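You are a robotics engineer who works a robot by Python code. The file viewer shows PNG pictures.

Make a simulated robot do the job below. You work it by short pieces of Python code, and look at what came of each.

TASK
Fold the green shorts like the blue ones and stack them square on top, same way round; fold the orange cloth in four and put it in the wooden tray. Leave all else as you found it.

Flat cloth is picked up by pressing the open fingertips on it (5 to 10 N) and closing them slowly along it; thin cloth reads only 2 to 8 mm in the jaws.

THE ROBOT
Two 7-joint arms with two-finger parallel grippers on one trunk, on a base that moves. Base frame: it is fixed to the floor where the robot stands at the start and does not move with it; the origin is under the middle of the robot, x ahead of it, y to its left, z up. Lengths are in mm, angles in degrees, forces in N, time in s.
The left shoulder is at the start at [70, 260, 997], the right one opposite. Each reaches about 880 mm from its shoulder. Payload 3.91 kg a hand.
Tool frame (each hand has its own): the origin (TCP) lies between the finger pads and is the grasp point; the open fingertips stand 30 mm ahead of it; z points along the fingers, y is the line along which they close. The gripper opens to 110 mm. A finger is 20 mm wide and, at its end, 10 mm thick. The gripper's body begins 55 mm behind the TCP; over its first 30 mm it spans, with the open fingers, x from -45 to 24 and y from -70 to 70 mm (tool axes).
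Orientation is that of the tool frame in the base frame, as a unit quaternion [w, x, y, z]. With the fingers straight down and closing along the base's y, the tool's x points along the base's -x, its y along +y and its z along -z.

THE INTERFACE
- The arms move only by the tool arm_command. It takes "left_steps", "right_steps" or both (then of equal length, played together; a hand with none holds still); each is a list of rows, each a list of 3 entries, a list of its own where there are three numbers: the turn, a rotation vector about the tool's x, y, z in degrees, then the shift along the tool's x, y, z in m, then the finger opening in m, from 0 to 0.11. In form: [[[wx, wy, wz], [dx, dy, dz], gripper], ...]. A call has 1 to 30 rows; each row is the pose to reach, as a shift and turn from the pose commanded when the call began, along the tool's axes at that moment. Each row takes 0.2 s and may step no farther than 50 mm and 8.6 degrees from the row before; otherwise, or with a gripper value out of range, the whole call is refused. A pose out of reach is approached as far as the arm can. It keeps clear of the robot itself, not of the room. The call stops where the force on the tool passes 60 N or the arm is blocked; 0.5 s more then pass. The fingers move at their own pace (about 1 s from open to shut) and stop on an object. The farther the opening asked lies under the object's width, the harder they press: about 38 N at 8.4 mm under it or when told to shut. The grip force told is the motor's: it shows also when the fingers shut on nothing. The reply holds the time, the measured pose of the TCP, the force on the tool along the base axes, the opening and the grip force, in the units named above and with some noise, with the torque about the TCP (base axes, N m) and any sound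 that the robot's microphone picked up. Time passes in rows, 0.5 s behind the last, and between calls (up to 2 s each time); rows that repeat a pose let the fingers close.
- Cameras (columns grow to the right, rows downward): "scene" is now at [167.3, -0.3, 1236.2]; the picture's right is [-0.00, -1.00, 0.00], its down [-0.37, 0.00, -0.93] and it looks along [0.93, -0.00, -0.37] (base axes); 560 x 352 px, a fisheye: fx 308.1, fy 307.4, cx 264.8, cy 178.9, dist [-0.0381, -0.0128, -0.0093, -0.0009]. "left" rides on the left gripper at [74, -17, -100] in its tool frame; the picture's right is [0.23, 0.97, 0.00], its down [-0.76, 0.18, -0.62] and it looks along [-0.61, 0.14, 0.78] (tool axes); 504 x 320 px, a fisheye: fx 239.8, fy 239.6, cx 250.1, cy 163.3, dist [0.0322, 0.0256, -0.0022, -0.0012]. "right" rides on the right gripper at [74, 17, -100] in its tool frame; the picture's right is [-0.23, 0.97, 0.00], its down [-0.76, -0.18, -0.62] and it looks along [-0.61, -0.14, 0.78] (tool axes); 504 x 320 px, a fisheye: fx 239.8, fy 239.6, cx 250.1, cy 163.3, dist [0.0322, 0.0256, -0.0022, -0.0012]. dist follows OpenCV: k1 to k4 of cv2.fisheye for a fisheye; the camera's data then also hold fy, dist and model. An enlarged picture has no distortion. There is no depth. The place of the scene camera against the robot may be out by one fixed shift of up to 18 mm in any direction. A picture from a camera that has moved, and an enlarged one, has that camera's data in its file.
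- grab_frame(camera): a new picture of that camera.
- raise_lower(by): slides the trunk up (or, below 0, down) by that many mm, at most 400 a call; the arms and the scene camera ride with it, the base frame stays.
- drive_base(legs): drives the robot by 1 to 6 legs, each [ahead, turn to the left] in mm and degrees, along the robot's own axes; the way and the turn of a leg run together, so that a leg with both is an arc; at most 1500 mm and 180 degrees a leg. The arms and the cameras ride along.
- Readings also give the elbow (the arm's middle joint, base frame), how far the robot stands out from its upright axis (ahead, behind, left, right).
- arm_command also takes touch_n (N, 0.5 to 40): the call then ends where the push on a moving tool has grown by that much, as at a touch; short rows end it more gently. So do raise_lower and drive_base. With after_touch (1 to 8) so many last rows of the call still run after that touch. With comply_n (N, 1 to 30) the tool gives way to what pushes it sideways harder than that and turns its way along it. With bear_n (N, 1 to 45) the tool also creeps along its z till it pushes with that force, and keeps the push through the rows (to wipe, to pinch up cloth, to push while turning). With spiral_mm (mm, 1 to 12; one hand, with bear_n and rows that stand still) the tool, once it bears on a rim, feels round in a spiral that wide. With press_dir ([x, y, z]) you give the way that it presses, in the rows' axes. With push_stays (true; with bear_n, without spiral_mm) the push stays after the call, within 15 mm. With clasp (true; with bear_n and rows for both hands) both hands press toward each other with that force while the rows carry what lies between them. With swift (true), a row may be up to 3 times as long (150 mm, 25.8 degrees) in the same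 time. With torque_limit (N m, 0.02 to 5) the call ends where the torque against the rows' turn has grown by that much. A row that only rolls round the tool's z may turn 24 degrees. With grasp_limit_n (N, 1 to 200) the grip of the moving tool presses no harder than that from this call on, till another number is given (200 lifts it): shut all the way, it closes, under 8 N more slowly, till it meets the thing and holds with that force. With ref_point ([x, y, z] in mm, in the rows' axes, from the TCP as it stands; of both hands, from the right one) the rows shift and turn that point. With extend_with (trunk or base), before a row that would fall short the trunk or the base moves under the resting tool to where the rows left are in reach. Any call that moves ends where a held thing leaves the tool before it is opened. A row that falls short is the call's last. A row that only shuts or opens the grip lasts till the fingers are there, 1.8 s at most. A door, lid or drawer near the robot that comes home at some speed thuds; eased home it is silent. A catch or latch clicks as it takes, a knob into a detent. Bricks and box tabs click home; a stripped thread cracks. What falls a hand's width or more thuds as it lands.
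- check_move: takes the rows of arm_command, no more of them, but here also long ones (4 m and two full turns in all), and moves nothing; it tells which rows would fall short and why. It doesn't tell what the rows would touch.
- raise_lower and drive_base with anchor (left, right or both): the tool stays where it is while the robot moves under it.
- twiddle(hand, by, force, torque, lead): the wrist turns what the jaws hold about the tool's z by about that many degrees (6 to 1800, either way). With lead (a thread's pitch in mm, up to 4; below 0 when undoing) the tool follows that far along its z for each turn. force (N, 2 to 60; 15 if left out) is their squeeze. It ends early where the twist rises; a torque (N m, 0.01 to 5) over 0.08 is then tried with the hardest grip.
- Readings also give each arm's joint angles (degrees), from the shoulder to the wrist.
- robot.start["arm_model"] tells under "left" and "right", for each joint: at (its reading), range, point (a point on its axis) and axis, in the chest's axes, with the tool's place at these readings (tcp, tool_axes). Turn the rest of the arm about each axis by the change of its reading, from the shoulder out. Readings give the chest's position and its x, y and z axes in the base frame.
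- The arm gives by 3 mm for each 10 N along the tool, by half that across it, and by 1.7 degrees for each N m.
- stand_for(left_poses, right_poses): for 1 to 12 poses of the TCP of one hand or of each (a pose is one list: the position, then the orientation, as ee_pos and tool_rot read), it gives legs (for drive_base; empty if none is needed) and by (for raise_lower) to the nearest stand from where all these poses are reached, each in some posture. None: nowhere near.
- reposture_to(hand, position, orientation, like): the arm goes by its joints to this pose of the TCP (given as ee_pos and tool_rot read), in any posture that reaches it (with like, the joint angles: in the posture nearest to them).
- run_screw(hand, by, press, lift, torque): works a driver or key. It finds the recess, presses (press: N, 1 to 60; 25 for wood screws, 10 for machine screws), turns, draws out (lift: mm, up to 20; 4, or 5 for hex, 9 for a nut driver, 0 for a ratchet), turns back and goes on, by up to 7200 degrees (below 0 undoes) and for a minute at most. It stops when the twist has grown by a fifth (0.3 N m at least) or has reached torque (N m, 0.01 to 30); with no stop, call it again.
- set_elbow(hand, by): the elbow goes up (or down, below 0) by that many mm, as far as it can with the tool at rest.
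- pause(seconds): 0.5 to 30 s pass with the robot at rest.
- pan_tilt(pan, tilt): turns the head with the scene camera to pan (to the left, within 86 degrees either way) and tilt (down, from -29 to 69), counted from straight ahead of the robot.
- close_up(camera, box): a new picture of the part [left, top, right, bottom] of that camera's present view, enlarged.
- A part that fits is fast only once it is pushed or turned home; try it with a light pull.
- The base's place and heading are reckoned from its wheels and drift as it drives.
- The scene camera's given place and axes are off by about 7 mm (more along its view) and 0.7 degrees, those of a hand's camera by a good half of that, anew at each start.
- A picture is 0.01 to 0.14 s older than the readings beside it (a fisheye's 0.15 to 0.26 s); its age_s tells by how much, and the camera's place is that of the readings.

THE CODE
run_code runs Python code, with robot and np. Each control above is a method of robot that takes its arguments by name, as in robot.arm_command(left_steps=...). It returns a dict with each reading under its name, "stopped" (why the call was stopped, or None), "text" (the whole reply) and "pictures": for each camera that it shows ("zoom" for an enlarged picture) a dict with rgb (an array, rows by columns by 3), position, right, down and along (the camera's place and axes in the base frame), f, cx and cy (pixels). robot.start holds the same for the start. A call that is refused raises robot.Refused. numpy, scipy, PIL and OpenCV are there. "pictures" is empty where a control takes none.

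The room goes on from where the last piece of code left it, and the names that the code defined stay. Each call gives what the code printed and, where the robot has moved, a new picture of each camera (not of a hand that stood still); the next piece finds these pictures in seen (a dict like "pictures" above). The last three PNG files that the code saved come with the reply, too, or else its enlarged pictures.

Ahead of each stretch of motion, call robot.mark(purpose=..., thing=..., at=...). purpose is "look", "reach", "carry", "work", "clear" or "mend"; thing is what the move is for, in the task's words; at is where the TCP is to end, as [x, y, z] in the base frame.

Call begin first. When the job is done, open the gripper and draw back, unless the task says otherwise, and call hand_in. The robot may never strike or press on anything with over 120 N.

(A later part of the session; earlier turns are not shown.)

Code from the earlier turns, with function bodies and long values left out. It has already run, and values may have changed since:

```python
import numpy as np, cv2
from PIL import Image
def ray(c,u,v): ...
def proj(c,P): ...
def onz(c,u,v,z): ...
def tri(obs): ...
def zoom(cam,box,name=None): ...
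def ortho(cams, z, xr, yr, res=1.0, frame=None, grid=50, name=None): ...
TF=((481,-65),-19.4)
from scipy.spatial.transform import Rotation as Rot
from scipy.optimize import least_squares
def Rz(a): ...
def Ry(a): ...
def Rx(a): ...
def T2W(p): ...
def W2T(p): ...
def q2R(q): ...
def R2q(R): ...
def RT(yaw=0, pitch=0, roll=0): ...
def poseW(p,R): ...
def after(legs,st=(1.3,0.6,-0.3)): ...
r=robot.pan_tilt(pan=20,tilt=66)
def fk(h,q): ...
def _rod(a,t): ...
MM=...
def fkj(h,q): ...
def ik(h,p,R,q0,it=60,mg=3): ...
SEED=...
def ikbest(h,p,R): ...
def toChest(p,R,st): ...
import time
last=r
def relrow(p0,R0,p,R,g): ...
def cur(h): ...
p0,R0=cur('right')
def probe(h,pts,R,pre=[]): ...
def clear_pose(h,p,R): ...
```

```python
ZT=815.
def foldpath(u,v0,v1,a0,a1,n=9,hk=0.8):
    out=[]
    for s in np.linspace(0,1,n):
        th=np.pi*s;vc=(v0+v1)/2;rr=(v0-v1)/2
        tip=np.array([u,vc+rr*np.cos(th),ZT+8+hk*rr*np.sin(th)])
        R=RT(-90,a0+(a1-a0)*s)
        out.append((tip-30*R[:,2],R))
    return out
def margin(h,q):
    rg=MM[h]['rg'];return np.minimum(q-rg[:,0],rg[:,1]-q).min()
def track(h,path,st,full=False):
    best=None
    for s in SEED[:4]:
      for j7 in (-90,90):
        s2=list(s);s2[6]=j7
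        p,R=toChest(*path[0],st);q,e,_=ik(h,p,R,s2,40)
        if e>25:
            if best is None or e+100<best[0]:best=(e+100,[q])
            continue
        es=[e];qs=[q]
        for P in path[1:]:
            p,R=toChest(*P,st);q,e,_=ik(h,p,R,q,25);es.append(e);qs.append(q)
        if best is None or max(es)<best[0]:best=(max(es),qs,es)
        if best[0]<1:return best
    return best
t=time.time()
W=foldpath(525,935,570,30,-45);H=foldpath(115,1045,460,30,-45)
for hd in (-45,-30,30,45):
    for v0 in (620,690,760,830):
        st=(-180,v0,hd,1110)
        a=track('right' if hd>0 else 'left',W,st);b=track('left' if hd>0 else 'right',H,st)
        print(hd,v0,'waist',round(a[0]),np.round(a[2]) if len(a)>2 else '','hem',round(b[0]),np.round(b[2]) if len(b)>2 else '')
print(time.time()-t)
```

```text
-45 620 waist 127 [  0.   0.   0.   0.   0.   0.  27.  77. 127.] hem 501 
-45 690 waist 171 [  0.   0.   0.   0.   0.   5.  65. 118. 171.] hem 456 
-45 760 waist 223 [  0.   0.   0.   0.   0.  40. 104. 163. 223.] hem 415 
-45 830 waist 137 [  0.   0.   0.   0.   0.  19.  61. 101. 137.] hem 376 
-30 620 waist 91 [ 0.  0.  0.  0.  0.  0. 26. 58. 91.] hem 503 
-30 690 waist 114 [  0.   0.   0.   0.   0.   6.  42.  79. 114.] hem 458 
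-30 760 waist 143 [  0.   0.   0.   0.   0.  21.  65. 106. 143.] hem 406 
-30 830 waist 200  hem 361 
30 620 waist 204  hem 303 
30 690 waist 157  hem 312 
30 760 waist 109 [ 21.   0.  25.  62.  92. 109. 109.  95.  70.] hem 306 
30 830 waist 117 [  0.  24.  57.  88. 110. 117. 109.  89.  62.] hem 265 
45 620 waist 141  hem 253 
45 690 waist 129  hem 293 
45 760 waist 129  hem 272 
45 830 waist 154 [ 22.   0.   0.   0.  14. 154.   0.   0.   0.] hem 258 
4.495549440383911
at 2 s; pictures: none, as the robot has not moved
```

```python
rng=np.random.default_rng(0)
def fkb(h,Q):
    m=MM[h];N=len(Q);R=np.tile(np.eye(3),(N,1,1));t=np.zeros((N,3));pts=np.zeros((N,7,3));ax=np.zeros((N,7,3));dq=np.radians(Q-m['at'])
    for i in range(7):
        p=m['P'][i];a=m['A'][i];pts[:,i]=R@p+t;ax[:,i]=R@a
        K=np.array([[0,-a[2],a[1]],[a[2],0,-a[0]],[-a[1],a[0],0]])
        Ri=np.eye(3)+np.sin(dq[:,i])[:,None,None]*K+(1-np.cos(dq[:,i]))[:,None,None]*(K@K)
        t=t+np.einsum('nij,nj->ni',R,p-Ri@p);R=R@Ri
    return R@m['tcp']+t,R@m['R'],pts,ax
def ikb(h,p,R,Q,it=40,mg=2):
    m=MM[h];lo=m['rg'][:,0]+mg;hi=m['rg'][:,1]-mg;Q=np.clip(np.array(Q,float),lo,hi)
    for k in range(it+1):
        pp,RR,pts,ax=fkb(h,Q)
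        w=Rot.from_matrix(R@RR.transpose(0,2,1)).as_rotvec()
        e=np.c_[(p-pp)/300,w]
        if k==it:break
        J=np.concatenate([np.cross(ax,pp[:,None]-pts)/300,ax],2).transpose(0,2,1)
        fr=np.ones_like(Q)
        for j in range(3):
            Jf=J*fr[:,None,:];d=(Jf.transpose(0,2,1)@np.linalg.solve(Jf@Jf.transpose(0,2,1)+0.002*np.eye(6),e[...,None]))[...,0]
            fr[((Q<=lo+1e-6)&(d<0))|((Q>=hi-1e-6)&(d>0))]=0
        d=np.degrees(d);d*=np.minimum(1,20/np.maximum(np.abs(d).max(1),1e-9))[:,None];Q=np.clip(Q+d,lo,hi)
    return Q,np.linalg.norm(e,axis=1)*300,pts
def seeds(h,n): rg=MM[h]['rg'];return rg[:,0]+rng.random((n,7))*(rg[:,1]-rg[:,0])
def trackb(h,path,st,n=40):
    Q=seeds(h,n);E=[];QS=[];PT=[]
    for i,P in enumerate(path):
        p,R=toChest(*P,st);Q,e,pts=ikb(h,p,R,Q,35 if i==0 else 10);E.append(e);QS.append(Q);PT.append(pts)
    E=np.array(E);b=np.argmin(E.max(0));return E[:,b],np.array(QS)[:,b],np.array(PT)[:,b]
t=time.time()
for hd in (-45,-25,25,45):
    for v0 in (620,720,820):
        st=(-180,v0,hd,1110)
        a=trackb('right' if hd>0 else 'left',W,st);b=trackb('left' if hd>0 else 'right',H,st)
        print(hd,v0,'waist',a[0].round().astype(int),'hem',b[0].round().astype(int))
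print(time.time()-t)
```

```text
-45 620 waist [0 0 0 0 0 0 0 0 0] hem [373 367 349 341 338 336 345 359 364]
-45 720 waist [0 0 0 0 0 0 0 0 0] hem [332 338 337 313 281 253 239 222 197]
-45 820 waist [ 0  0  0  0  0  0  7 38 36] hem [277 287 298 280 271 268 259 239 155]
-25 620 waist [0 0 0 0 0 0 0 0 0] hem [388 390 372 330 268 233 216 190 159]
-25 720 waist [ 0  0  0  0  0  0 45 64 52] hem [318 321 318 288 262 260 248 210 194]
-25 820 waist [  0   0   0   0   1  43  91 104 125] hem [254 274 283 273 283 285 259 246 237]
25 620 waist [130 103  45   0   7  47  71  78  68] hem [  0   0   0   0   0  29 145 252 317]
25 720 waist [62 28  0 18 53 77 86 78 60] hem [186 213 248 277 301 329 320 331 323]
25 820 waist [43 29  0  0  0  0  0  0  7] hem [377 373 358 347 348 362 384 409 425]
45 620 waist [94 77 24  0  0  0  0  0  0] hem [  0   0   0   0   0  77 175 284 374]
45 720 waist [24  0  0  0  0  0  0  0  0] hem [171 211 244 268 291 319 347 357 351]
45 820 waist [0 0 0 0 0 0 0 0 0] hem [158 198 233 266 311 358 395 401 401]
2.158454656600952
at 2 s; pictures: none, as the robot has not moved
```

```python
def foldpath(u,v0,v1,a0,a1,n=9,hk=0.7,flip=False,lean=0):
    out=[]
    for s in np.linspace(0,1,n):
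        th=np.pi*s;vc=(v0+v1)/2;rr=(v0-v1)/2
        tip=np.array([u,vc+rr*np.cos(th),ZT+8+hk*rr*np.sin(th)])
        R=Ry(-lean*np.sin(th))@RT(-90,a0+(a1-a0)*s)
        if flip:R=R@Rz(180)
        out.append((tip-30*R[:,2],R))
    return out
t=time.time()
res=[]
for zc in (1150,1250,1330):
  for hd in (-50,-30,30,50):
    for v0 in (620,720,820):
        st=(-180,v0,hd,zc);row=[]
        for fl in (False,True):
            W=foldpath(525,935,570,20,-45,flip=fl);H=foldpath(115,1045,460,20,-45,flip=fl)
            a=trackb('right' if hd>0 else 'left',W,st,24);b=trackb('left' if hd>0 else 'right',H,st,24)
            row.append((int(a[0].max()),int(b[0].max())))
        print(zc,hd,v0,row)
print(time.time()-t)
```

```text
1150 -50 620 [(0, 353), (0, 351)]
1150 -50 720 [(0, 289), (0, 290)]
1150 -50 820 [(33, 244), (31, 238)]
1150 -30 620 [(0, 360), (0, 356)]
1150 -30 720 [(46, 281), (48, 284)]
1150 -30 820 [(101, 238), (123, 238)]
1150 30 620 [(97, 274), (93, 274)]
1150 30 720 [(70, 311), (84, 310)]
1150 30 820 [(6, 381), (6, 376)]
1150 50 620 [(43, 277), (42, 279)]
1150 50 720 [(0, 336), (0, 328)]
1150 50 820 [(0, 362), (0, 383)]
1250 -50 620 [(0, 331), (0, 328)]
1250 -50 720 [(4, 266), (4, 264)]
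1250 -50 820 [(113, 205), (79, 201)]
1250 -30 620 [(13, 338), (13, 327)]
1250 -30 720 [(73, 251), (73, 253)]
1250 -30 820 [(127, 179), (127, 178)]
1250 30 620 [(105, 217), (107, 214)]
1250 30 720 [(65, 278), (56, 278)]
1250 30 820 [(34, 352), (34, 350)]
1250 50 620 [(66, 231), (50, 232)]
1250 50 720 [(16, 358), (16, 294)]
1250 50 820 [(0, 362), (0, 359)]
1330 -50 620 [(0, 319), (0, 321)]
1330 -50 720 [(48, 253), (50, 253)]
1330 -50 820 [(80, 191), (80, 189)]
1330 -30 620 [(47, 316), (47, 327)]
1330 -30 720 [(97, 241), (97, 240)]
1330 -30 820 [(155, 165), (154, 165)]
1330 30 620 [(132, 191), (132, 191)]
1330 30 720 [(70, 266), (70, 266)]
1330 30 820 [(33, 345), (35, 343)]
1330 50 620 [(51, 219), (51, 217)]
1330 50 720 [(56, 283), (40, 286)]
1330 50 820 [(0, 355), (0, 356)]
11.303580045700073
at 2 s; pictures: none, as the robot has not moved
```

```python
def feas(h,tip,R,st,n=14):
    p,Rc=toChest(np.array(tip,float)-30*R[:,2],R,st)
    w=p-190*Rc[:,2]
    if np.linalg.norm(w-MM[h]['P'][1])>692:return False
    Q=seeds(h,n);Q2,e,_=ikb(h,p,Rc,Q,22,mg=4)
    if e.min()<2:return True
    Q2,e,_=ikb(h,p,Rc@Rz(180),Q,22,mg=4)
    return e.min()<2
def best_tilt(h,tip,st,order):
    for a in order:
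        if feas(h,tip,RT(-90,a),st):return a
    return None
t=time.time()
for u0 in (-140,):
 for zc in (1200,):
  for hd in (-45,-30,-15,15,30,45,60):
    for v0 in (560,640,720,800,880):
        st=(u0,v0,hd,zc);hw,hh=('right','left') if hd>0 else ('left','right')
        o0=(40,25,10,0,-15,-30);o1=(-45,-30,-15,0,15,30)
        print(u0,zc,hd,v0,'waist',best_tilt(hw,(530,940,ZT),st,o0),best_tilt(hw,(530,565,ZT+10),st,o1),'hem',best_tilt(hh,(110,1050,ZT),st,o0),best_tilt(hh,(110,450,ZT+10),st,o1))
print(time.time()-t)
```

```text
-140 1200 -45 560 waist 40 -45 hem None -45
-140 1200 -45 640 waist 40 -45 hem None -45
-140 1200 -45 720 waist 40 -45 hem None -45
-140 1200 -45 800 waist 40 -30 hem None -45
-140 1200 -45 880 waist 40 -15 hem None -45
-140 1200 -30 560 waist 40 -45 hem None -45
-140 1200 -30 640 waist 40 -45 hem None -45
-140 1200 -30 720 waist 40 -30 hem None -45
-140 1200 -30 800 waist 40 0 hem None -45
-140 1200 -30 880 waist 40 15 hem None -45
-140 1200 -15 560 waist 40 -30 hem None -45
-140 1200 -15 640 waist 40 -15 hem None -45
-140 1200 -15 720 waist 40 0 hem None -45
-140 1200 -15 800 waist 40 30 hem None -45
-140 1200 -15 880 waist 40 None hem -30 -45
-140 1200 15 560 waist None -45 hem 40 30
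-140 1200 15 640 waist None -45 hem 40 None
-140 1200 15 720 waist -15 -45 hem 40 None
-140 1200 15 800 waist 0 -45 hem 40 None
-140 1200 15 880 waist 25 -45 hem 40 None
-140 1200 30 560 waist None -45 hem 40 None
-140 1200 30 640 waist -15 -45 hem 40 None
-140 1200 30 720 waist 10 -45 hem 40 None
-140 1200 30 800 waist 25 -45 hem 40 None
-140 1200 30 880 waist 40 -45 hem 40 None
-140 1200 45 560 waist -15 -45 hem 40 None
-140 1200 45 640 waist 10 -45 hem 40 None
-140 1200 45 720 waist 25 -45 hem 40 None
-140 1200 45 800 waist 40 -45 hem 40 None
-140 1200 45 880 waist 40 -45 hem 40 None
-140 1200 60 560 waist 10 -45 hem 40 None
-140 1200 60 640 waist 40 -45 hem 40 None
-140 1200 60 720 waist 40 -45 hem 40 None
-140 1200 60 800 waist 40 -45 hem 40 None
-140 1200 60 880 waist 40 -45 hem 40 None
3.325814962387085
at 2 s; pictures: none, as the robot has not moved
```

```python
def boxd(P):
    lo=np.array([-140,-195,-230.]);hi=np.array([140,195,140.])
    return np.linalg.norm(np.maximum(np.maximum(lo-P,P-hi),0),axis=-1)
def bodyclear(pts,p,R):
    # pts (N,7,3)
    el=pts[:,3];w5=pts[:,4];w6=pts[:,5]
    c=[boxd(el)-55,boxd((el+w5)/2)-50,boxd(w5)-50,boxd(w6)-55,boxd((el+pts[:,2])/2)-45]
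    g=min(boxd(p-75*R[:,2])-75,boxd(p+R@np.array([74,0,-100.]))-30)
    return np.minimum(np.min(c,0),g)
def feas(h,tip,R,st,n=20):
    p,Rc=toChest(np.array(tip,float)-30*R[:,2],R,st)
    w=p-190*Rc[:,2]
    if np.linalg.norm(w-MM[h]['P'][1])>685:return False
    Q=seeds(h,n);Q2,e,pts=ikb(h,p,Rc,Q,24,mg=4)
    return bool(((e<2)&(bodyclear(pts,p,Rc)>10)).any())
t=time.time()
o0=(40,25,10,0,-15);o1=(-45,-30,-15,0,15)
for zc in (1150,1250):
 print('START',zc)
 for u0 in (-150,-220):
  for hd in (30,45,60,75):
    print(u0,hd,[(v0,best_tilt('right',(530,940,ZT),(u0,v0,hd,zc),o0),best_tilt('left',(110,1050,ZT),(u0,v0,hd,zc),o0)) for v0 in (480,540,600,660,720)])
 print('END',zc)
 for u0 in (-150,-220,-290):
  for hd in (0,15,30,45):
    print(u0,hd,[(v0,best_tilt('right',(530,565,ZT+10),(u0,v0,hd,zc),o1),best_tilt('left',(110,450,ZT+10),(u0,v0,hd,zc),o1)) for v0 in (240,300,360,420,480)])
print(time.time()-t)
```

```text
START 1150
-150 30 [(480, None, 40), (540, None, 40), (600, None, 40), (660, -15, 40), (720, 10, 40)]
-150 45 [(480, None, 25), (540, -15, 40), (600, 0, 40), (660, 10, 40), (720, 25, 40)]
-150 60 [(480, -15, 10), (540, 0, 25), (600, 10, 40), (660, 25, 40), (720, 40, 40)]
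-150 75 [(480, 10, None), (540, 25, None), (600, 25, None), (660, 40, None), (720, 40, None)]
-220 30 [(480, None, 40), (540, None, 25), (600, None, 40), (660, None, 40), (720, -15, 40)]
-220 45 [(480, None, 25), (540, None, 40), (600, -15, 40), (660, 0, 40), (720, 10, 40)]
-220 60 [(480, None, -15), (540, -15, 25), (600, 10, 25), (660, 25, 40), (720, 40, 40)]
-220 75 [(480, 0, None), (540, 10, None), (600, 25, None), (660, 40, None), (720, 40, None)]
END 1150
-150 0 [(240, None, None), (300, None, -30), (360, None, -15), (420, -45, -15), (480, -45, 0)]
-150 15 [(240, None, -30), (300, -45, -15), (360, -45, 0), (420, -45, 0), (480, -45, 15)]
-150 30 [(240, -45, -15), (300, -45, 0), (360, -45, 0), (420, -45, 15), (480, -45, None)]
-150 45 [(240, -45, 0), (300, -45, 0), (360, -45, 15), (420, -45, None), (480, -45, None)]
-220 0 [(240, None, -45), (300, None, -30), (360, None, -30), (420, None, -15), (480, None, 0)]
-220 15 [(240, None, -30), (300, None, -15), (360, None, -15), (420, -45, 0), (480, -45, 15)]
-220 30 [(240, None, -15), (300, -45, 0), (360, -45, 0), (420, -45, 15), (480, -45, None)]
-220 45 [(240, -45, 0), (300, -45, 15), (360, -45, 15), (420, -45, None), (480, -45, None)]
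-290 0 [(240, None, -45), (300, None, -30), (360, None, -30), (420, None, 15), (480, None, -15)]
-290 15 [(240, None, -30), (300, None, -15), (360, None, -15), (420, None, 0), (480, None, 15)]
-290 30 [(240, None, -15), (300, None, 0), (360, None, 0), (420, -45, 15), (480, -45, None)]
-290 45 [(240, -45, 15), (300, -45, 15), (360, -45, None), (420, -45, None), (480, -45, None)]
START 1250
-150 30 [(480, None, 40), (540, None, 40), (600, None, 40), (660, -15, 40), (720, 0, 40)]
-150 45 [(480, None, 40), (540, None, 40), (600, -15, 40), (660, 10, 40), (720, 25, 40)]
-150 60 [(480, -15, 10), (540, 0, 25), (600, 10, 40), (660, 25, 40), (720, 40, 40)]
-150 75 [(480, 10, None), (540, 25, None), (600, 25, None), (660, 40, None), (720, 40, None)]
-220 30 [(480, None, 40), (540, None, 40), (600, None, 40), (660, None, 40), (720, None, 40)]
-220 45 [(480, None, 25), (540, None, 40), (600, None, 40), (660, -15, 40), (720, 10, 40)]
-220 60 [(480, None, 0), (540, -15, 10), (600, 0, 0), (660, 10, 25), (720, 25, 40)]
-220 75 [(480, -15, None), (540, 0, None), (600, 10, None), (660, 25, None), (720, 40, None)]
END 1250
-150 0 [(240, None, -30), (300, None, -15), (360, None, -15), (420, None, 0), (480, None, 0)]
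-150 15 [(240, None, -15), (300, None, 0), (360, -45, 0), (420, -45, 0), (480, -45, 15)]
-150 30 [(240, -45, -15), (300, -45, 0), (360, -45, 0), (420, -45, 15), (480, -45, None)]
-150 45 [(240, -45, 0), (300, -45, 0), (360, -45, 15), (420, -45, None), (480, -45, None)]
-220 0 [(240, None, -30), (300, None, -15), (360, None, -15), (420, None, -15), (480, None, 0)]
-220 15 [(240, None, -30), (300, None, -15), (360, None, -15), (420, None, 0), (480, None, 15)]
-220 30 [(240, None, -15), (300, None, 0), (360, -45, 0), (420, -45, 15), (480, -45, None)]
-220 45 [(240, -45, 0), (300, -45, 15), (360, -45, 15), (420, -45, None), (480, -45, None)]
-290 0 [(240, None, -45), (300, None, -30), (360, None, -30), (420, None, -15), (480, None, 0)]
-290 15 [(240, None, -15), (300, None, 0), (360, None, -15), (420, None, 0), (480, None, 15)]
-290 30 [(240, None, -15), (300, None, 0), (360, None, 0), (420, None, 15), (480, None, None)]
-290 45 [(240, None, 15), (300, None, 15), (360, -45, None), (420, -45, None), (480, -45, None)]
9.88117527961731
at 2 s; pictures: none, as the robot has not moved
```

```python
def okpose(h,p,R):
    t=clear_pose(h,p,R);return ('every row' in t) or ('another posture' in t)
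# fingertips (closed) pointed at the column, from the left and from the front-left
for z in (650,500):
  for x in (-200,-120,-40,40):
    res=[]
    for y in (200,150,110,70,30):
        d=np.array([-0.25 if x<0 else -0.1,-0.75,-0.6]);d/=np.linalg.norm(d)
        yy=np.cross(d,[1.,0,0]);yy/=np.linalg.norm(yy);yy=np.cross(d,yy);R=np.c_[np.cross(yy,d),yy,d]
        tip=np.array([x,y,z]);ok=okpose('left',tip-30*d,R) or okpose('left',tip-30*d,R@Rz(180))
        res.append((y,ok))
    print(z,x,res)
```

```text
650 -200 [(200, True), (150, True), (110, False), (70, False), (30, False)]
650 -120 [(200, False), (150, False), (110, False), (70, False), (30, False)]
650 -40 [(200, False), (150, False), (110, False), (70, False), (30, False)]
650 40 [(200, False), (150, False), (110, False), (70, False), (30, False)]
500 -200 [(200, True), (150, True), (110, False), (70, False), (30, False)]
500 -120 [(200, True), (150, True), (110, False), (70, False), (30, False)]
500 -40 [(200, True), (150, True), (110, True), (70, False), (30, False)]
500 40 [(200, True), (150, True), (110, True), (70, True), (30, True)]
at 2 s; pictures: scene
```

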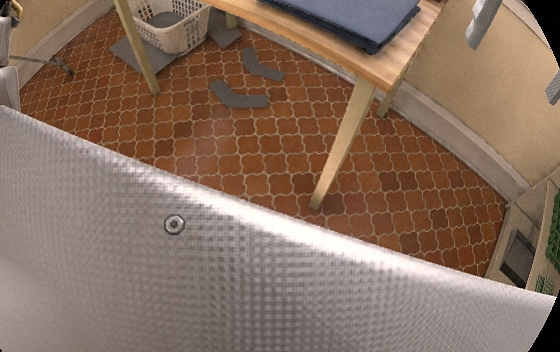

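```python
def foldpose(s,u,v0,v1,a0,a1,hk=0.75,flip=False,lean=0,z1=12):
    th=np.pi*s;vc=(v0+v1)/2;rr=(v0-v1)/2
    tip=np.array([u,vc+rr*np.cos(th),ZT+3+z1*s+hk*rr*np.sin(th)])
    R=Ry(-lean*np.sin(th))@RT(-90,a0+(a1-a0)*s)
    if flip:R=R@Rz(180)
    return tip-30*R[:,2],R
def sched(st0,sw):
    # sw: list of (s, ahead, turn)
    out=[];s=0;st=list(st0)
    for s1,d,tn in sw+[(1,0,0)]:
        n=max(1,int(round((s1-s)/0.1)))
        for x in np.linspace(s,s1,n+1)[(0 if not out else 1):]: out.append((x,tuple(st)))
        s=s1;n=int(np.ceil(max(abs(tn)/10,abs(d)/60)))
        for i in range(n):
            st[2]+=tn/n/2;st[0]+=d/n*np.cos(np.radians(st[2]));st[1]+=d/n*np.sin(np.radians(st[2]));st[2]+=tn/n/2
            out.append((s,tuple(st)))
    return out
def evalpath(h,poses,n=24,Q=None):
    Q=seeds(h,n) if Q is None else np.array(Q,float);E=[];QS=[];PT=[]
    for i,(p,R) in enumerate(poses):
        Q,e,pts=ikb(h,p,R,Q,30 if i==0 else 8,mg=4);E.append(e+np.maximum(0,10-bodyclear(pts,p,R)));QS.append(Q);PT.append(pts)
    E=np.array(E);b=np.argmin(E.max(0));return E[:,b],np.array(QS)[:,b],np.array(PT)[:,b]
t=time.time()
for zc in (1150,):
  for v0,h0 in ((560,60),(600,58),(640,55)):
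    for sw in ([(0.3,0,-25),(0.6,0,-30)],[(0.35,-100,-20),(0.65,0,-35)],[(0.35,-60,-25),(0.7,0,-35)],[(0.45,-60,-50)]):
        sc=sched((-150,v0,h0,zc),sw)
        a=evalpath('right',[toChest(*foldpose(s,530,940,565,5,-45,lean=15),st) for s,st in sc])
        b=evalpath('left',[toChest(*foldpose(s,110,1050,455,25,0),st) for s,st in sc])
        print(zc,v0,h0,sw,np.round(sc[-1][1]),'\n   W',a[0].round().astype(int),'\n   H',b[0].round().astype(int))
print(time.time()-t)
```

```text
1150 560 60 [(0.3, 0, -25), (0.6, 0, -30)] [-150.  560.    5. 1150.] 
   W [0 0 0 0 0 0 0 0 0 0 0 0 0 0 0 0 0] 
   H [ 0  0  0  0  0  0  0  0  0  0  0  0 27  0  0 25 42]
1150 560 60 [(0.35, -100, -20), (0.65, 0, -35)] [-214.  484.    5. 1150.] 
   W [ 0  0  0  0  0  2  0  0  0  0  0  0 11  0  0  4] 
   H [0 0 0 0 0 0 0 0 0 0 0 0 0 0 0 0]
1150 560 60 [(0.35, -60, -25), (0.7, 0, -35)] [-190.  516.    0. 1150.] 
   W [0 0 0 0 0 0 0 0 0 0 0 0 0 0 0 0 0] 
   H [0 0 0 0 0 0 0 0 0 0 0 0 0 5 0 0 0]
1150 560 60 [(0.45, -60, -50)] [-198.  527.   10. 1150.] 
   W [ 0  0  0  0  0  0  0  0  0 43  0  0  0  0  0  0] 
   H [ 0  0  0  0  0  0  0  0  0  0  0  0  0  0  3 24]
1150 600 58 [(0.3, 0, -25), (0.6, 0, -30)] [-150.  600.    3. 1150.] 
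   W [0 0 0 0 0 0 0 0 0 0 0 0 0 0 0 0 0] 
   H [ 0  0  0  0  0  0  0  0  0  0  0  0 16  0  0 43 60]
1150 600 58 [(0.35, -100, -20), (0.65, 0, -35)] [-217.  526.    3. 1150.] 
   W [ 0  0  0  0  0  0  0  0  0  0  0  0  2  0  0 12] 
   H [0 0 0 0 0 0 0 0 0 0 0 0 0 0 0 0]
1150 600 58 [(0.35, -60, -25), (0.7, 0, -35)] [-192.  558.   -2. 1150.] 
   W [0 0 0 0 0 0 0 0 0 0 0 0 0 0 0 0 0] 
   H [0 0 0 0 0 0 0 0 0 0 0 0 0 0 0 0 0]
1150 600 58 [(0.45, -60, -50)] [-199.  568.    8. 1150.] 
   W [ 0  0  0  0  0  0  0  0  0 28  0  0  0  0  0  0] 
   H [ 0  0  0  0  0  0  0  0  0  6  0  0  0  0 24 44]
1150 640 55 [(0.3, 0, -25), (0.6, 0, -30)] [-150.  640.    0. 1150.] 
   W [0 0 0 0 0 0 0 0 0 0 0 0 0 0 0 0 0] 
   H [ 0  0  0  0  0  0  0  0  0  0  0  0  5  0  6 54 74]
1150 640 55 [(0.35, -100, -20), (0.65, 0, -35)] [-220.  570.    0. 1150.] 
   W [ 0  0  0  0  0  0  0  0  0  0  0  0  1  0  0 21] 
   H [0 0 0 0 0 0 0 0 0 0 0 0 0 0 0 6]
1150 640 55 [(0.35, -60, -25), (0.7, 0, -35)] [-194.  600.   -5. 1150.] 
   W [ 0  0  0  0  0  0  0  0  0  0  0  0  0  0  0  0 11] 
   H [ 0  0  0  0  0  0  0  0  0 16  0  0  0  0  0  0 12]
1150 640 55 [(0.45, -60, -50)] [-200.  611.    5. 1150.] 
   W [ 0  0  0  0  0  0  0  0  0 20  0  0  0  0  0  0] 
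   H [ 0  0  0  0  0  0  0  0  0 22  0  0  0  0 41 61]
2.9995994567871094
at 2 s; pictures: none, as the robot has not moved
```

```python
from scipy.spatial.transform import Slerp
def chestNow():
    cp=np.array(last['chest position']);A=np.array(last['chest axes']).T
    return cp,A
def emu(paths,g=0.05):
    # paths: dict hand -> list of (p,R) in chest frame ; emulate from the present stand
    cp,A=chestNow();kw={}
    for h,ps in paths.items():
        p0,R0=cur(h);kw[h+'_steps']=[relrow(p0,R0,cp+A@p,A@R,g) for p,R in ps]
    return robot.check_move(**kw)['text']
def lead(h,P,n=3):
    cp,A=chestNow();p0,R0=cur(h);p0=A.T@(p0-cp);R0=A.T@R0
    sl=Slerp([0,1],Rot.from_matrix([R0,P[1]]));top=P[0]+[0,0,100]
    return [(p0+(top-p0)*k/n,sl(k/n).as_matrix()) for k in range(1,n+1)]
sc=sched((-150,590,58,1150),[(0.35,-60,-25),(0.7,0,-35)])
for fl in (False,True):
    Wp=[toChest(*foldpose(s,530,940,565,5,-45,lean=15,flip=fl),st) for s,st in sc]
    Hp=[toChest(*foldpose(s,110,1050,455,25,0,flip=fl),st) for s,st in sc]
    for h,P in (('right',Wp),('left',Hp)):
        a=evalpath(h,P,40);print(fl,h,a[0].round().astype(int));print(a[1][[0,4,7,10,14,-1]].round())
        print(emu({h:lead(h,P[0])+P}))
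```

```text
False right [0 0 0 0 0 0 0 0 0 0 0 0 0 0 0 0 1]
[[  92.   17. -123.   28.  -80.   28. -110.]
 [ 107.   40. -105.   85.  -75.   -1.  -87.]
 [ 103.   23. -100.   67.  -69.    3. -104.]
 [  97.   36.  -95.   80.  -58.    6. -112.]
 [  93.  -11. -113.   24.  -48.   43. -129.]
 [  79.   -9. -135.   10.   -2.   67.  -95.]]
every row is in reach
False left [0 0 0 0 0 0 0 0 0 0 0 0 0 0 0 0 0]
[[ 101.   -0. -131.   71.  -43.   47.   23.]
 [ 124.    8. -107.  105.  -54.   39.   56.]
 [ 128.   16. -102.  119.  -55.   34.   80.]
 [ 128.  -10.  -94.  117.  -55.   25.  112.]
 [ 122.   -4.  -98.  129.  -58.   15.  139.]
 [ 102.  -19. -106.  112.  -68.    3.  132.]]
left hand would fall short: row 13, 14 (row 13: the arm would meet the other arm; short by 96.0 mm and 3.0 degrees; another posture of the arm reaches the last pose; with extend_with the robot looks for a place from which the rows are in reach)
True right [0 0 0 0 0 0 0 0 0 0 0 0 0 0 0 0 1]
[[  94.   18. -130.   36.  -74.   32.   78.]
 [ 108.   40. -107.   85.  -74.    0.   93.]
 [ 104.   22. -101.   67.  -68.    4.   77.]
 [  98.   36.  -96.   80.  -57.    6.   69.]
 [  93.  -11. -113.   24.  -47.   44.   51.]
 [  79.   -9. -135.   10.   -2.   67.   85.]]
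right hand would fall short: row 1, 2, 3, 4, 5, 6, 7, 8, 9, 10, 11, 12, 13, 14, 15, 16, 17, 18, 19, 20 (row 1: joint 1, 3, 7 at its end (1 is at the shoulder); short by 106.0 mm and 7.0 degrees; another posture of the arm reaches the last pose; with extend_with the robot looks for a place from which the rows are in reach)
True left [0 0 0 0 0 0 0 0 0 0 0 0 0 0 0 0 0]
[[  96.    1. -119.   67.  -60.   42. -168.]
 [ 114.    9.  -93.  103.  -72.   35. -129.]
 [ 117.   16.  -86.  118.  -72.   32. -102.]
 [ 118.  -10.  -83.  116.  -71.   23.  -71.]
 [ 111.   -4.  -86.  129.  -74.   14.  -42.]
 [  98.  -18. -102.  111.  -73.    2.  -49.]]
left hand would fall short: row 3, 4, 5, 6, 7, 8, 9, 10, 11, 12, 13, 14, 15, 16, 17, 18, 19, 20 (row 3: joint 5, 7 at its end (1 is at the shoulder); short by 97.0 mm and 12.0 degrees; another posture of the arm reaches the last pose; with extend_with the robot looks for a place from which the rows are in reach)
at 2 s; pictures: scene
```

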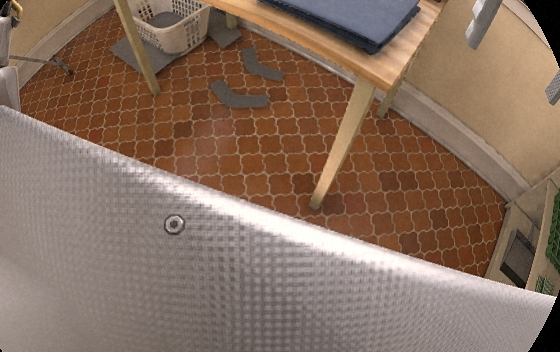

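```python
def both(st0,sw,wa=(5,-45),ha=(25,0),lean=15,hl=0,ds=0):
    sc=sched(st0,sw)
    Wp=[toChest(*foldpose(min(1,s+ds*np.sin(np.pi*s)),530,940,565,*wa,lean=lean),st) for s,st in sc]
    Hp=[toChest(*foldpose(s,110,1050,455,*ha,lean=hl),st) for s,st in sc]
    t=emu({'right':lead('right',Wp[0])+Wp,'left':lead('left',Hp[0])+Hp})
    print(st0,sw,wa,ha,lean,hl,np.round(sc[-1][1]),len(sc)+3,'\n   ',' | '.join(x.split(' degrees')[0] for x in t.split('\n')))
both((-150,590,58,1150),[(0.35,-60,-25),(0.7,0,-35)])
both((-150,590,58,1150),[(0.5,-60,-60)],lean=28,ds=0.06)
both((-150,580,55,1150),[(0.5,-60,-57)],lean=28,ds=0.08)
both((-150,580,55,1150),[(0.45,-60,-57)],lean=30,ds=0.1,ha=(25,-10))
both((-150,580,55,1100),[(0.45,-60,-57)],lean=30,ds=0.1,ha=(25,-10))
both((-150,570,58,1130),[(0.45,-80,-60)],lean=30,ds=0.1,ha=(25,-10),wa=(0,-45))
```

```text
(-150, 590, 58, 1150) [(0.35, -60, -25), (0.7, 0, -35)] (5, -45) (25, 0) 15 0 [-192.  548.   -2. 1150.] 20 
    every row is in reach
(-150, 590, 58, 1150) [(0.5, -60, -60)] (5, -45) (25, 0) 28 0 [-201.  563.   -2. 1150.] 20 
    left hand would fall short: row 15, 16, 19 (row 15: joint 3, 4 at its end (1 is at the shoulder); short by 40.0 mm and 6.0 | right hand would fall short: row 20 (row 20: the arm is stretched; short by 10.0 mm and 2.0
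(-150, 580, 55, 1150) [(0.5, -60, -57)] (5, -45) (25, 0) 28 0 [-202.  554.   -2. 1150.] 20 
    left hand would fall short: row 15, 16 (row 15: joint 3, 4 at its end (1 is at the shoulder); short by 37.0 mm and 7.0 | right hand would fall short: row 3, 4, 20 (row 3: joint 3 at its end (1 is at the shoulder); short by 10.0 mm and 3.0
(-150, 580, 55, 1150) [(0.45, -60, -57)] (5, -45) (25, -10) 30 0 [-202.  554.   -2. 1150.] 20 
    left hand would fall short: row 14, 15, 18, 20 (row 14: joint 3, 4 at its end (1 is at the shoulder); short by 46.0 mm and 7.0 | right hand would fall short: row 3, 4, 14, 20 (row 3: joint 3 at its end (1 is at the shoulder); short by 10.0 mm and 3.0
(-150, 580, 55, 1100) [(0.45, -60, -57)] (5, -45) (25, -10) 30 0 [-202.  554.   -2. 1100.] 20 
    left hand would fall short: row 19 (row 19: the arm would meet the robot's body; short by 43.0 mm and 2.0 | right hand would fall short: row 3, 4, 14, 20 (row 3: joint 3, 5 at its end (1 is at the shoulder); short by 23.0 mm and 7.0
(-150, 570, 58, 1130) [(0.45, -80, -60)] (0, -45) (25, -10) 30 0 [-218.  534.   -2. 1130.] 20 
    left hand would fall short: row 15, 16, 19, 20 (row 15: joint 1, 3, 4 at its end (1 is at the shoulder); short by 86.0 mm and 4.0 | right hand would fall short: row 14, 15, 19, 20 (row 14: joint 2 at its end (1 is at the shoulder); short by 42.0 mm and 3.0
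at 2 s; pictures: scene
```

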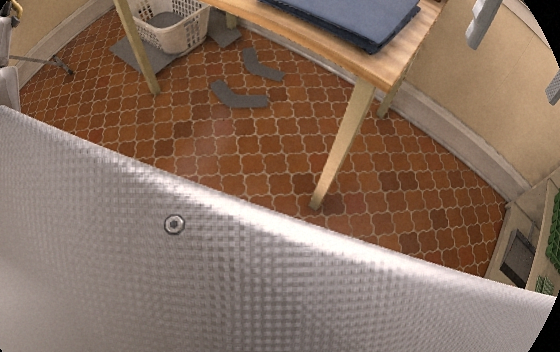

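```python
def basest():
    x,y,h=last['robot x, y, heading'];p=W2T([x,y,0]);return (p[0],p[1],h-TF[1],last['chest position'][2])
def rep(r,keys=None):
    global last
    last=r
    print('t',r['clock'],'stopped:',r['stopped'],'base',np.round(basest(),1))
    for h in ('left','right'):
        p,R=cur(h);print(' ',h,'tip',W2T(p+30*R[:,2]),'z',(Rz(-TF[1])@R[:,2]).round(2).tolist(),'F',r[h+'_contact_force'],'open',r[h+'_opening'],'grip',r[h+'_grip_force'],'q',np.round(r[h+'_joint angles']).astype(int).tolist())
    known=('clock','left_','right_','trunk travel','robot x','stands out','chest','head pan')
    for l in r['text'].split('\n'):
        if l and not l.startswith(known):print('  >>',l)
sol=least_squares(lambda x:np.r_[after([[0,x[0]],[x[1],x[2]]],last['robot x, y, heading'])[0]-[-162,590],after([[0,x[0]],[x[1],x[2]]],last['robot x, y, heading'])[1]-58],[50,750,-10]).x
print(sol)
robot.mark(purpose='reach',thing='green shorts',at=[float(x) for x in T2W([110,1050,845])])
rep(robot.raise_lower(by=153))
rep(robot.drive_base(legs=[[0,float(sol[0])],[float(sol[1]),float(sol[2])]]))
rep(robot.pan_tilt(pan=-35,tilt=48))
```

```text
[ 54.  757.3 -15.1]
t 3.9 stopped: None base [-474.3  -97.5   19.1 1150.3]
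  left tip [ -18.7  322.  1155.3] z [0.0, 0.0, -1.0] F [0.0, 0.1, -0.2] open 110.0 grip 0.0 q [138, 14, -132, 72, -83, 52, 133]
  right tip [ -88.1 -118.2 1171.2] z [0.0, 0.0, -1.0] F [-0.2, 0.3, 0.0] open 110.0 grip 0.0 q [142, 25, -90, 120, -83, 52, -172]
t 10.7 stopped: None base [-167.   603.8   58.2 1150.4]
  left tip [ -76.2 1215.8 1156.9] z [0.0, 0.0, -1.0] F [0.1, -0.1, 0.0] open 110.0 grip 0.1 q [138, 14, -132, 72, -84, 52, 133]
  right tip [ 144.7  828.7 1172.4] z [0.0, -0.0, -1.0] F [-0.1, -0.3, -0.2] open 110.0 grip 0.0 q [142, 25, -90, 119, -84, 52, -172]
t 12.3 stopped: None base [-167.1  603.7   58.2 1150.3]
  left tip [ -76.  1216.5 1156.4] z [0.0, 0.0, -1.0] F [0.2, 0.2, -0.1] open 110.0 grip 0.1 q [138, 14, -132, 72, -84, 52, 133]
  right tip [ 145.   829.3 1172.1] z [0.0, -0.0, -1.0] F [-0.1, -0.1, 0.1] open 110.0 grip 0.1 q [142, 25, -90, 119, -84, 52, -172]
at 12 s; pictures: scene, right, left
```

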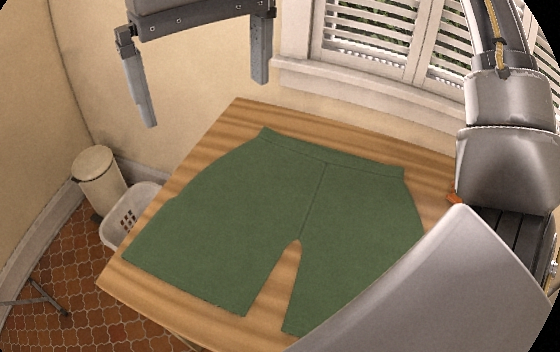

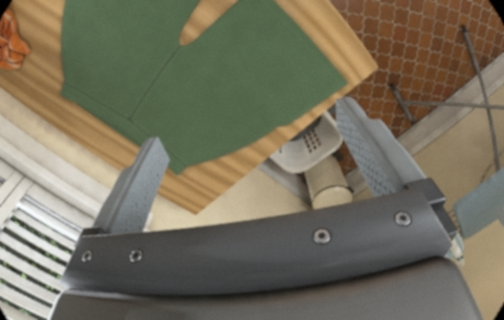

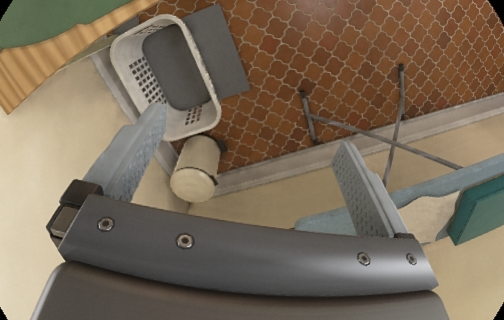

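```python
S1=seen
zs=[zoom('scene',b) for b in ([90,110,270,290],[230,110,430,310],[170,200,330,350])]
zr=[zoom('right',b) for b in ([40,0,230,190],[200,0,390,190])]
o=ortho([S1['scene']]+zs,815,(-60,720),(350,1150),0.9,frame=TF,name='a.png')
o=ortho([S1['right']]+zr,815,(-60,720),(350,1150),0.9,frame=TF,name='b.png')
```

```text
at 12 s; pictures: a.png, b.png
```

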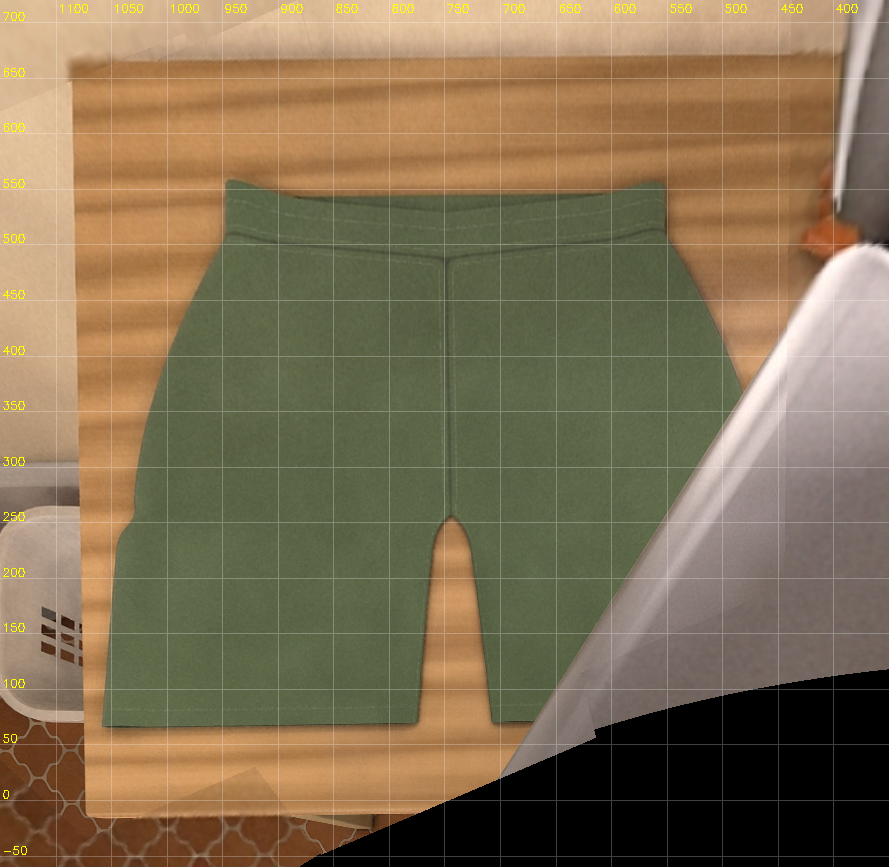

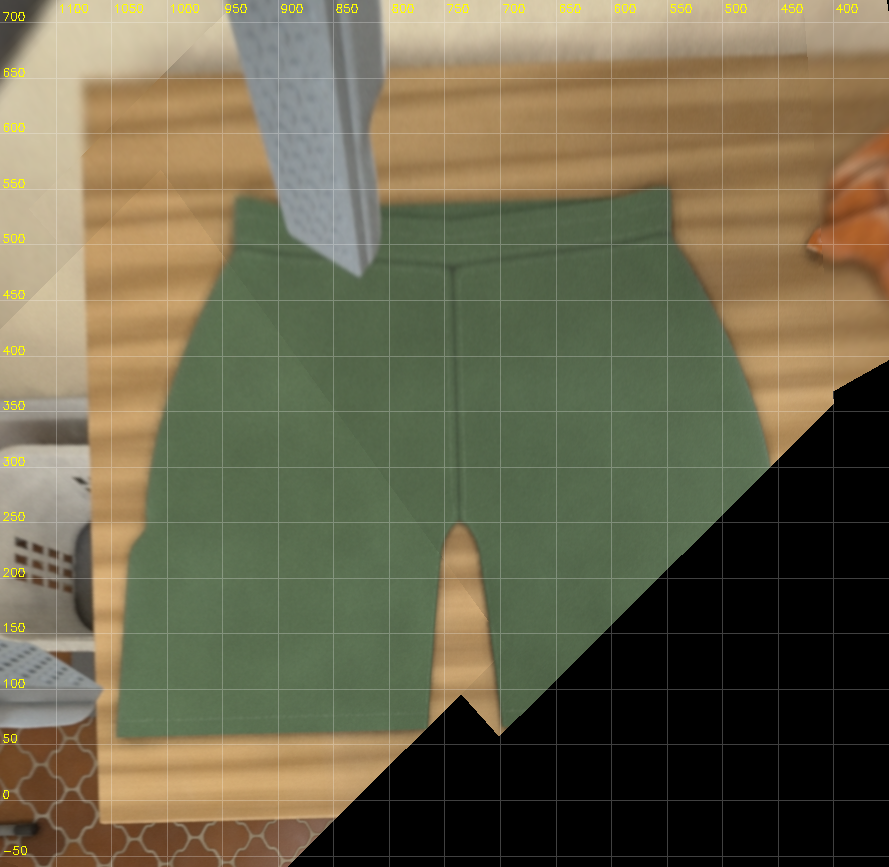

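```python
from scipy.interpolate import PchipInterpolator
def curT(h):
    p,R=cur(h);return W2T(p+30*R[:,2]),Rz(-TF[1])@R
GO={'left':0.11,'right':0.11}
def mkrows(wp,step=40,astep=7.5,ease=True,n=None):
    # wp: hand -> list of (tip in table frame, R in table frame, opening m); equal lengths
    K=len(next(iter(wp.values())));D={}
    seg=np.zeros(K)
    for h,w in wp.items():
        t0,R0=curT(h);T=np.array([t0]+[np.array(x[0],float) for x in w]);Rs=Rot.from_matrix([R0]+[x[1] for x in w]);G=np.array([GO[h]]+[x[2] for x in w])
        tcp=T-30*Rs.as_matrix()[:,:,2]
        d=np.maximum(np.linalg.norm(np.diff(tcp,axis=0),axis=1)/step,np.degrees((Rs[:-1].inv()*Rs[1:]).magnitude())/astep)
        seg=np.maximum(seg,np.maximum(d,0.05));D[h]=(T,Rs,G)
    S=np.r_[0,np.cumsum(seg)];N=n or max(2,int(np.ceil(S[-1]))+(2 if ease else 0))
    while True:
        w=np.ones(N)
        if ease and N>=4:w[0]=w[-1]=0.45;w[1]=w[-2]=0.85
        ss=np.minimum(np.cumsum(w)/w.sum()*S[-1],S[-1]);out={};ok=True
        for h,(T,Rs,G) in D.items():
            P=PchipInterpolator(S,T)(ss);RR=Slerp(S,Rs)(ss).as_matrix();g=np.interp(ss,S,G)
            RW=Rz(TF[1])@RR;PW=np.array([T2W(p) for p in P])-30*RW[:,:,2]
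            p0,R0=cur(h);allp=np.vstack([p0,PW]);allr=Rot.from_matrix(np.concatenate([R0[None],RW]))
            if np.linalg.norm(np.diff(allp,axis=0),axis=1).max()>47 or np.degrees((allr[:-1].inv()*allr[1:]).magnitude()).max()>8.1:ok=False
            out[h]=list(zip(PW,RW,g))
        if ok:return out
        N+=1
def torows(out,a=0,b=30):
    kw={}
    for h,l in out.items():
        p0,R0=cur(h);kw[h+'_steps']=[relrow(p0,R0,p,R,min(0.11,max(0,g))) for p,R,g in l[a:b]]
    return kw
def chk(wp,**k):
    out=mkrows(wp,**k);N=len(next(iter(out.values())))
    if N>30:
        idx=np.unique(np.linspace(0,N-1,30).round().astype(int));out={h:[l[i] for i in idx] for h,l in out.items()}
    return N,robot.check_move(**torows(out))['text']
def go(wp,step=40,astep=7.5,ease=True,n=None,force=False,**kw):
    if not force:
        N,t=chk(wp,step=step,astep=astep,ease=ease,n=n)
        if 'every row' not in t:
            print('NOT RUN',N,t);return None
    out=mkrows(wp,step,astep,ease,n);N=len(next(iter(out.values())));m=int(np.ceil(N/30));sz=int(np.ceil(N/m))
    for a in range(0,N,sz):
        r=robot.arm_command(**torows(out,a,a+sz),**kw);rep(r)
        for h in out:GO[h]=out[h][min(a+sz,N)-1][2]
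        if r['stopped']:break
    return r
robot.mark(purpose='reach',thing='green shorts',at=[float(x) for x in T2W([100,1038,890])])
RL=RT(-90,20);RR_=RT(-90,3)
tl,Rl=curT('left');tr,Rr=curT('right')
def midR(Ra,Rb,f): return Slerp([0,1],Rot.from_matrix([Ra,Rb]))(f).as_matrix()
wp={'left':[((40,1130,1000),midR(Rl,RL,0.6),0.07),((100,1050,870),RL,0.045)],
    'right':[((380,890,1030),midR(Rr,RR_,0.6),0.07),((500,925,870),RR_,0.045)]}
r=go(wp)
```

```text
t 17.2 stopped: None base [-167.1  603.7   58.2 1150.1]
  left tip [ 100.1 1050.2  870.2] z [-0.0, -0.34, -0.94] F [0.9, -0.5, 0.4] open 44.5 grip 0.1 q [110, -2, -131, 79, -41, 44, 31]
  right tip [499.7 925.1 869.6] z [-0.01, -0.05, -1.0] F [-1.1, -0.1, -0.9] open 44.9 grip 0.0 q [107, 29, -132, 63, -69, 28, -89]
  >> left joints allow a turn about the tool's z of: [210.0, -160.0]
  >> right joints allow a turn about the tool's z of: [270.0, -90.0]
at 17 s; pictures: scene, right, left
```

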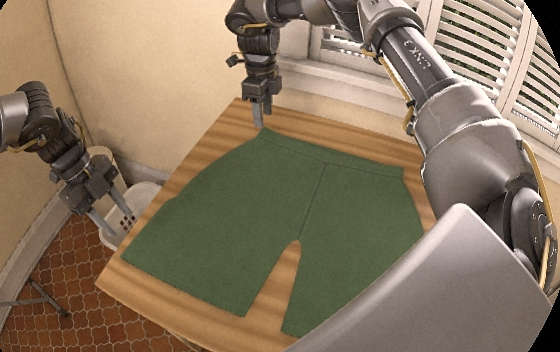

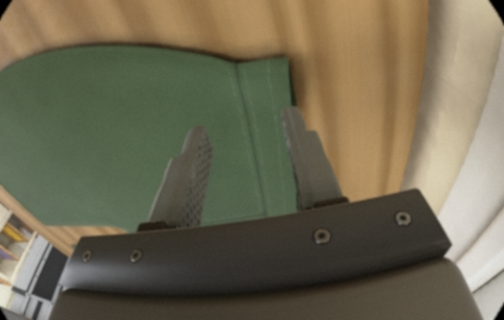

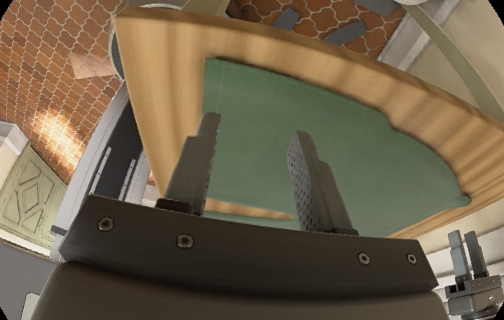

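```python
S2=seen
def T_tri(obs):
    P,e=tri(obs);return W2T(P),np.round(e,1)
print('table corner',T_tri([(S2['left'],114,15),(S1['right'],377,70),(S2['scene'],96,283)]))
print('table corner',T_tri([(S2['left'],114,15),(S1['right'],377,70)]))
print('hem corner',T_tri([(S2['left'],205,58),(S1['right'],347,82),(S2['scene'],122,258)]))
print('waist corner',T_tri([(S2['right'],288,57),(S1['right'],177,174),(S2['scene'],263,127)]))
o1=ortho([S2['left'],zoom('left',[150,0,350,200])],818,(0,220),(930,1110),0.4,frame=TF,grid=20)
o2=ortho([S2['right'],zoom('right',[150,0,350,200])],818,(380,600),(840,1020),0.4,frame=TF,grid=20)
Image.fromarray(np.hstack([o1,o2])).save('a.png')
```

```text
table corner (array([ -15.7, 1075.6,  803.2]), array([2.7, 5. , 4.9]))
table corner (array([ -19.8, 1074.4,  797.6]), array([1.1, 1.1]))
hem corner (array([  60.4, 1050.1,  809.1]), array([2.7, 6.9, 7.4]))
waist corner (array([538.8, 941.6, 819.1]), array([8. , 8.6, 6.8]))
at 17 s; pictures: a.png
```

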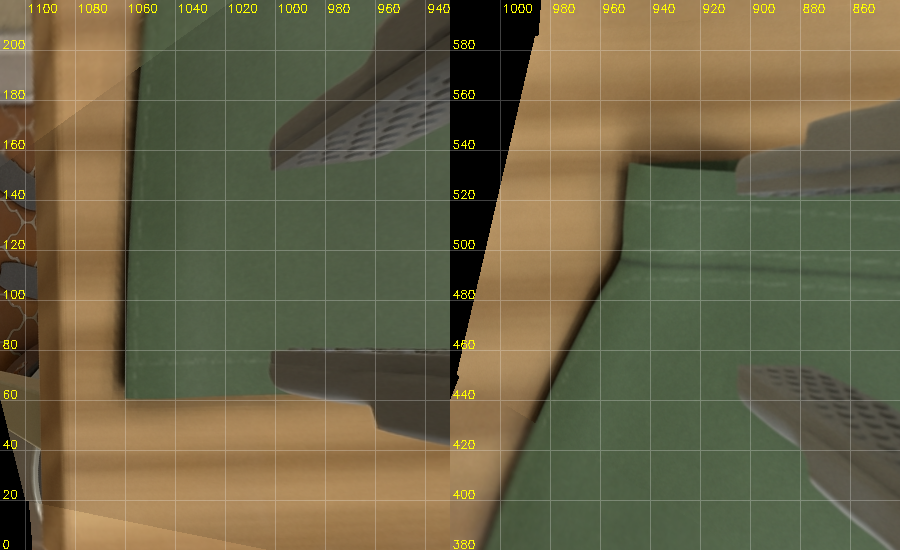

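```python
r=go({'left':[((97,1042,830),RL,0.045)],'right':[((498,935,830),RR_,0.045)]},step=25)
def still(h,n,g): return [[[0,0,0],[0,0,0],float(g)]]*n
r=robot.arm_command(left_steps=still('left',8,0.045),right_steps=still('right',8,0.045),bear_n=7);rep(r)
```

```text
t 18.5 stopped: None base [-167.1  603.7   58.2 1150.9]
  left tip [  97.2 1041.5  830.1] z [0.0, -0.35, -0.94] F [0.7, -0.1, 0.4] open 44.5 grip 0.1 q [104, -1, -128, 78, -45, 39, 28]
  right tip [498.5 935.2 829.8] z [0.0, -0.05, -1.0] F [-1.2, 0.1, -0.2] open 44.9 grip 0.0 q [102, 27, -132, 60, -65, 27, -88]
  >> left joints allow a turn about the tool's z of: [210.0, -160.0]
  >> right joints allow a turn about the tool's z of: [270.0, -90.0]
t 20.5 stopped: None base [-167.1  603.7   58.2 1150.8]
  left tip [  97.3 1034.8  811. ] z [0.0, -0.35, -0.94] F [0.4, -0.2, 0.2] open 44.5 grip 0.1 q [102, -1, -128, 78, -45, 37, 28]
  right tip [498.6 933.6 807. ] z [0.01, -0.06, -1.0] F [-0.8, -0.1, -0.2] open 44.9 grip 0.1 q [99, 27, -132, 58, -64, 26, -88]
  >> left joints allow a turn about the tool's z of: [210.0, -160.0]
  >> right joints allow a turn about the tool's z of: [270.0, -90.0]
at 21 s; pictures: scene, right, left
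```

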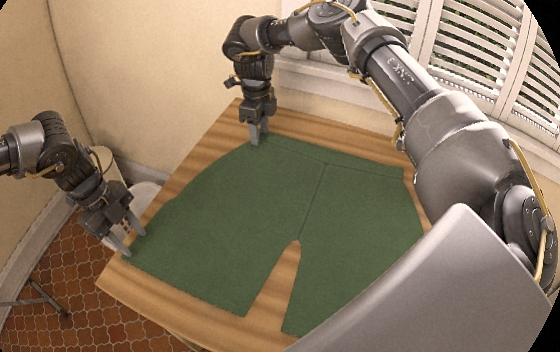

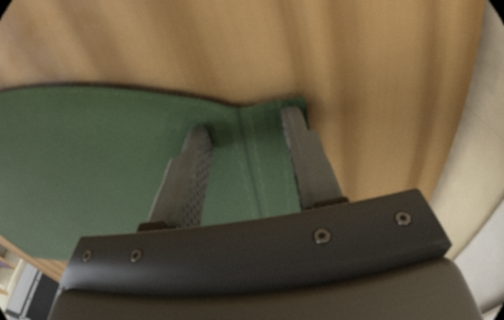

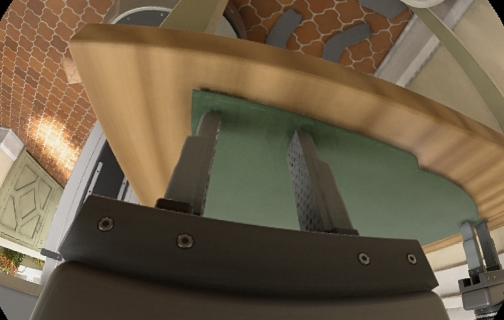

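```python
r=robot.arm_command(left_steps=still('left',7,0.045),right_steps=still('right',7,0.045),bear_n=7);rep(r)
```

```text
t 22.1 stopped: None base [-167.1  603.7   58.2 1150.9]
  left tip [  96.8 1031.6  805.2] z [0.0, -0.34, -0.94] F [1.0, 1.3, 7.7] open 44.5 grip 0.0 q [101, -1, -128, 78, -45, 36, 28]
  right tip [498.4 933.8 803.8] z [0.01, -0.05, -1.0] F [-0.6, -0.8, 6.0] open 44.9 grip 0.3 q [99, 26, -132, 58, -64, 26, -88]
  >> left joints allow a turn about the tool's z of: [210.0, -160.0]
  >> right joints allow a turn about the tool's z of: [270.0, -90.0]
at 22 s; pictures: scene, right, left
```

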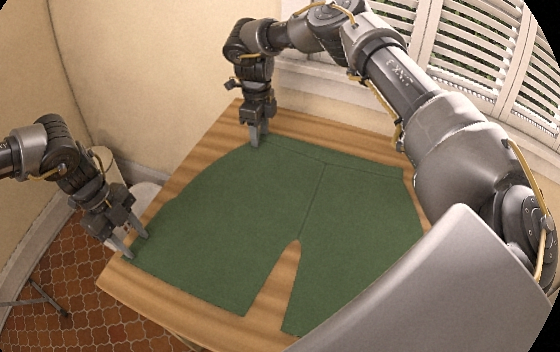

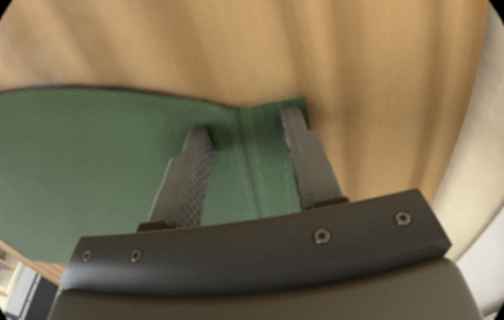

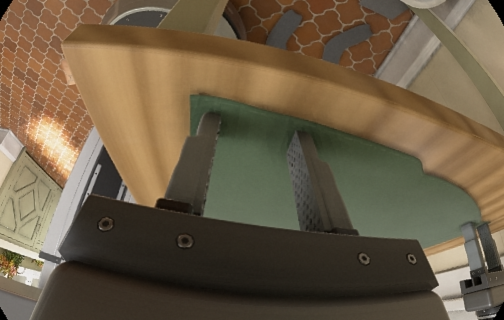

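```python
ZT=801.
robot.mark(purpose='reach',thing='green shorts',at=[float(x) for x in cur('left')[0]])
def pinchrows(g0,sh,n=9,hold=3):
    rows=[[[0,0,0],[0,sh*k/n/1000,0],g0*(1-k/n)] for k in range(1,n+1)]
    return rows+[rows[-1]]*hold
r=robot.arm_command(left_steps=pinchrows(0.045,16),right_steps=pinchrows(0.045,-16),bear_n=7);rep(r)
GO['left']=GO['right']=0.0
```

```text
t 24.7 stopped: None base [-167.1  603.7   58.2 1150.8]
  left tip [ 111.7 1030.6  805.2] z [-0.0, -0.35, -0.94] F [-1.5, 0.3, 7.5] open 6.6 grip 5.8 q [100, -4, -128, 73, -45, 39, 27]
  right tip [483.2 933.2 804.9] z [0.01, -0.05, -1.0] F [0.5, -1.9, 6.5] open 6.6 grip 7.6 q [99, 27, -130, 63, -64, 23, -85]
  >> left joints allow a turn about the tool's z of: [210.0, -160.0]
  >> right joints allow a turn about the tool's z of: [270.0, -90.0]
at 25 s; pictures: scene, right, left
```

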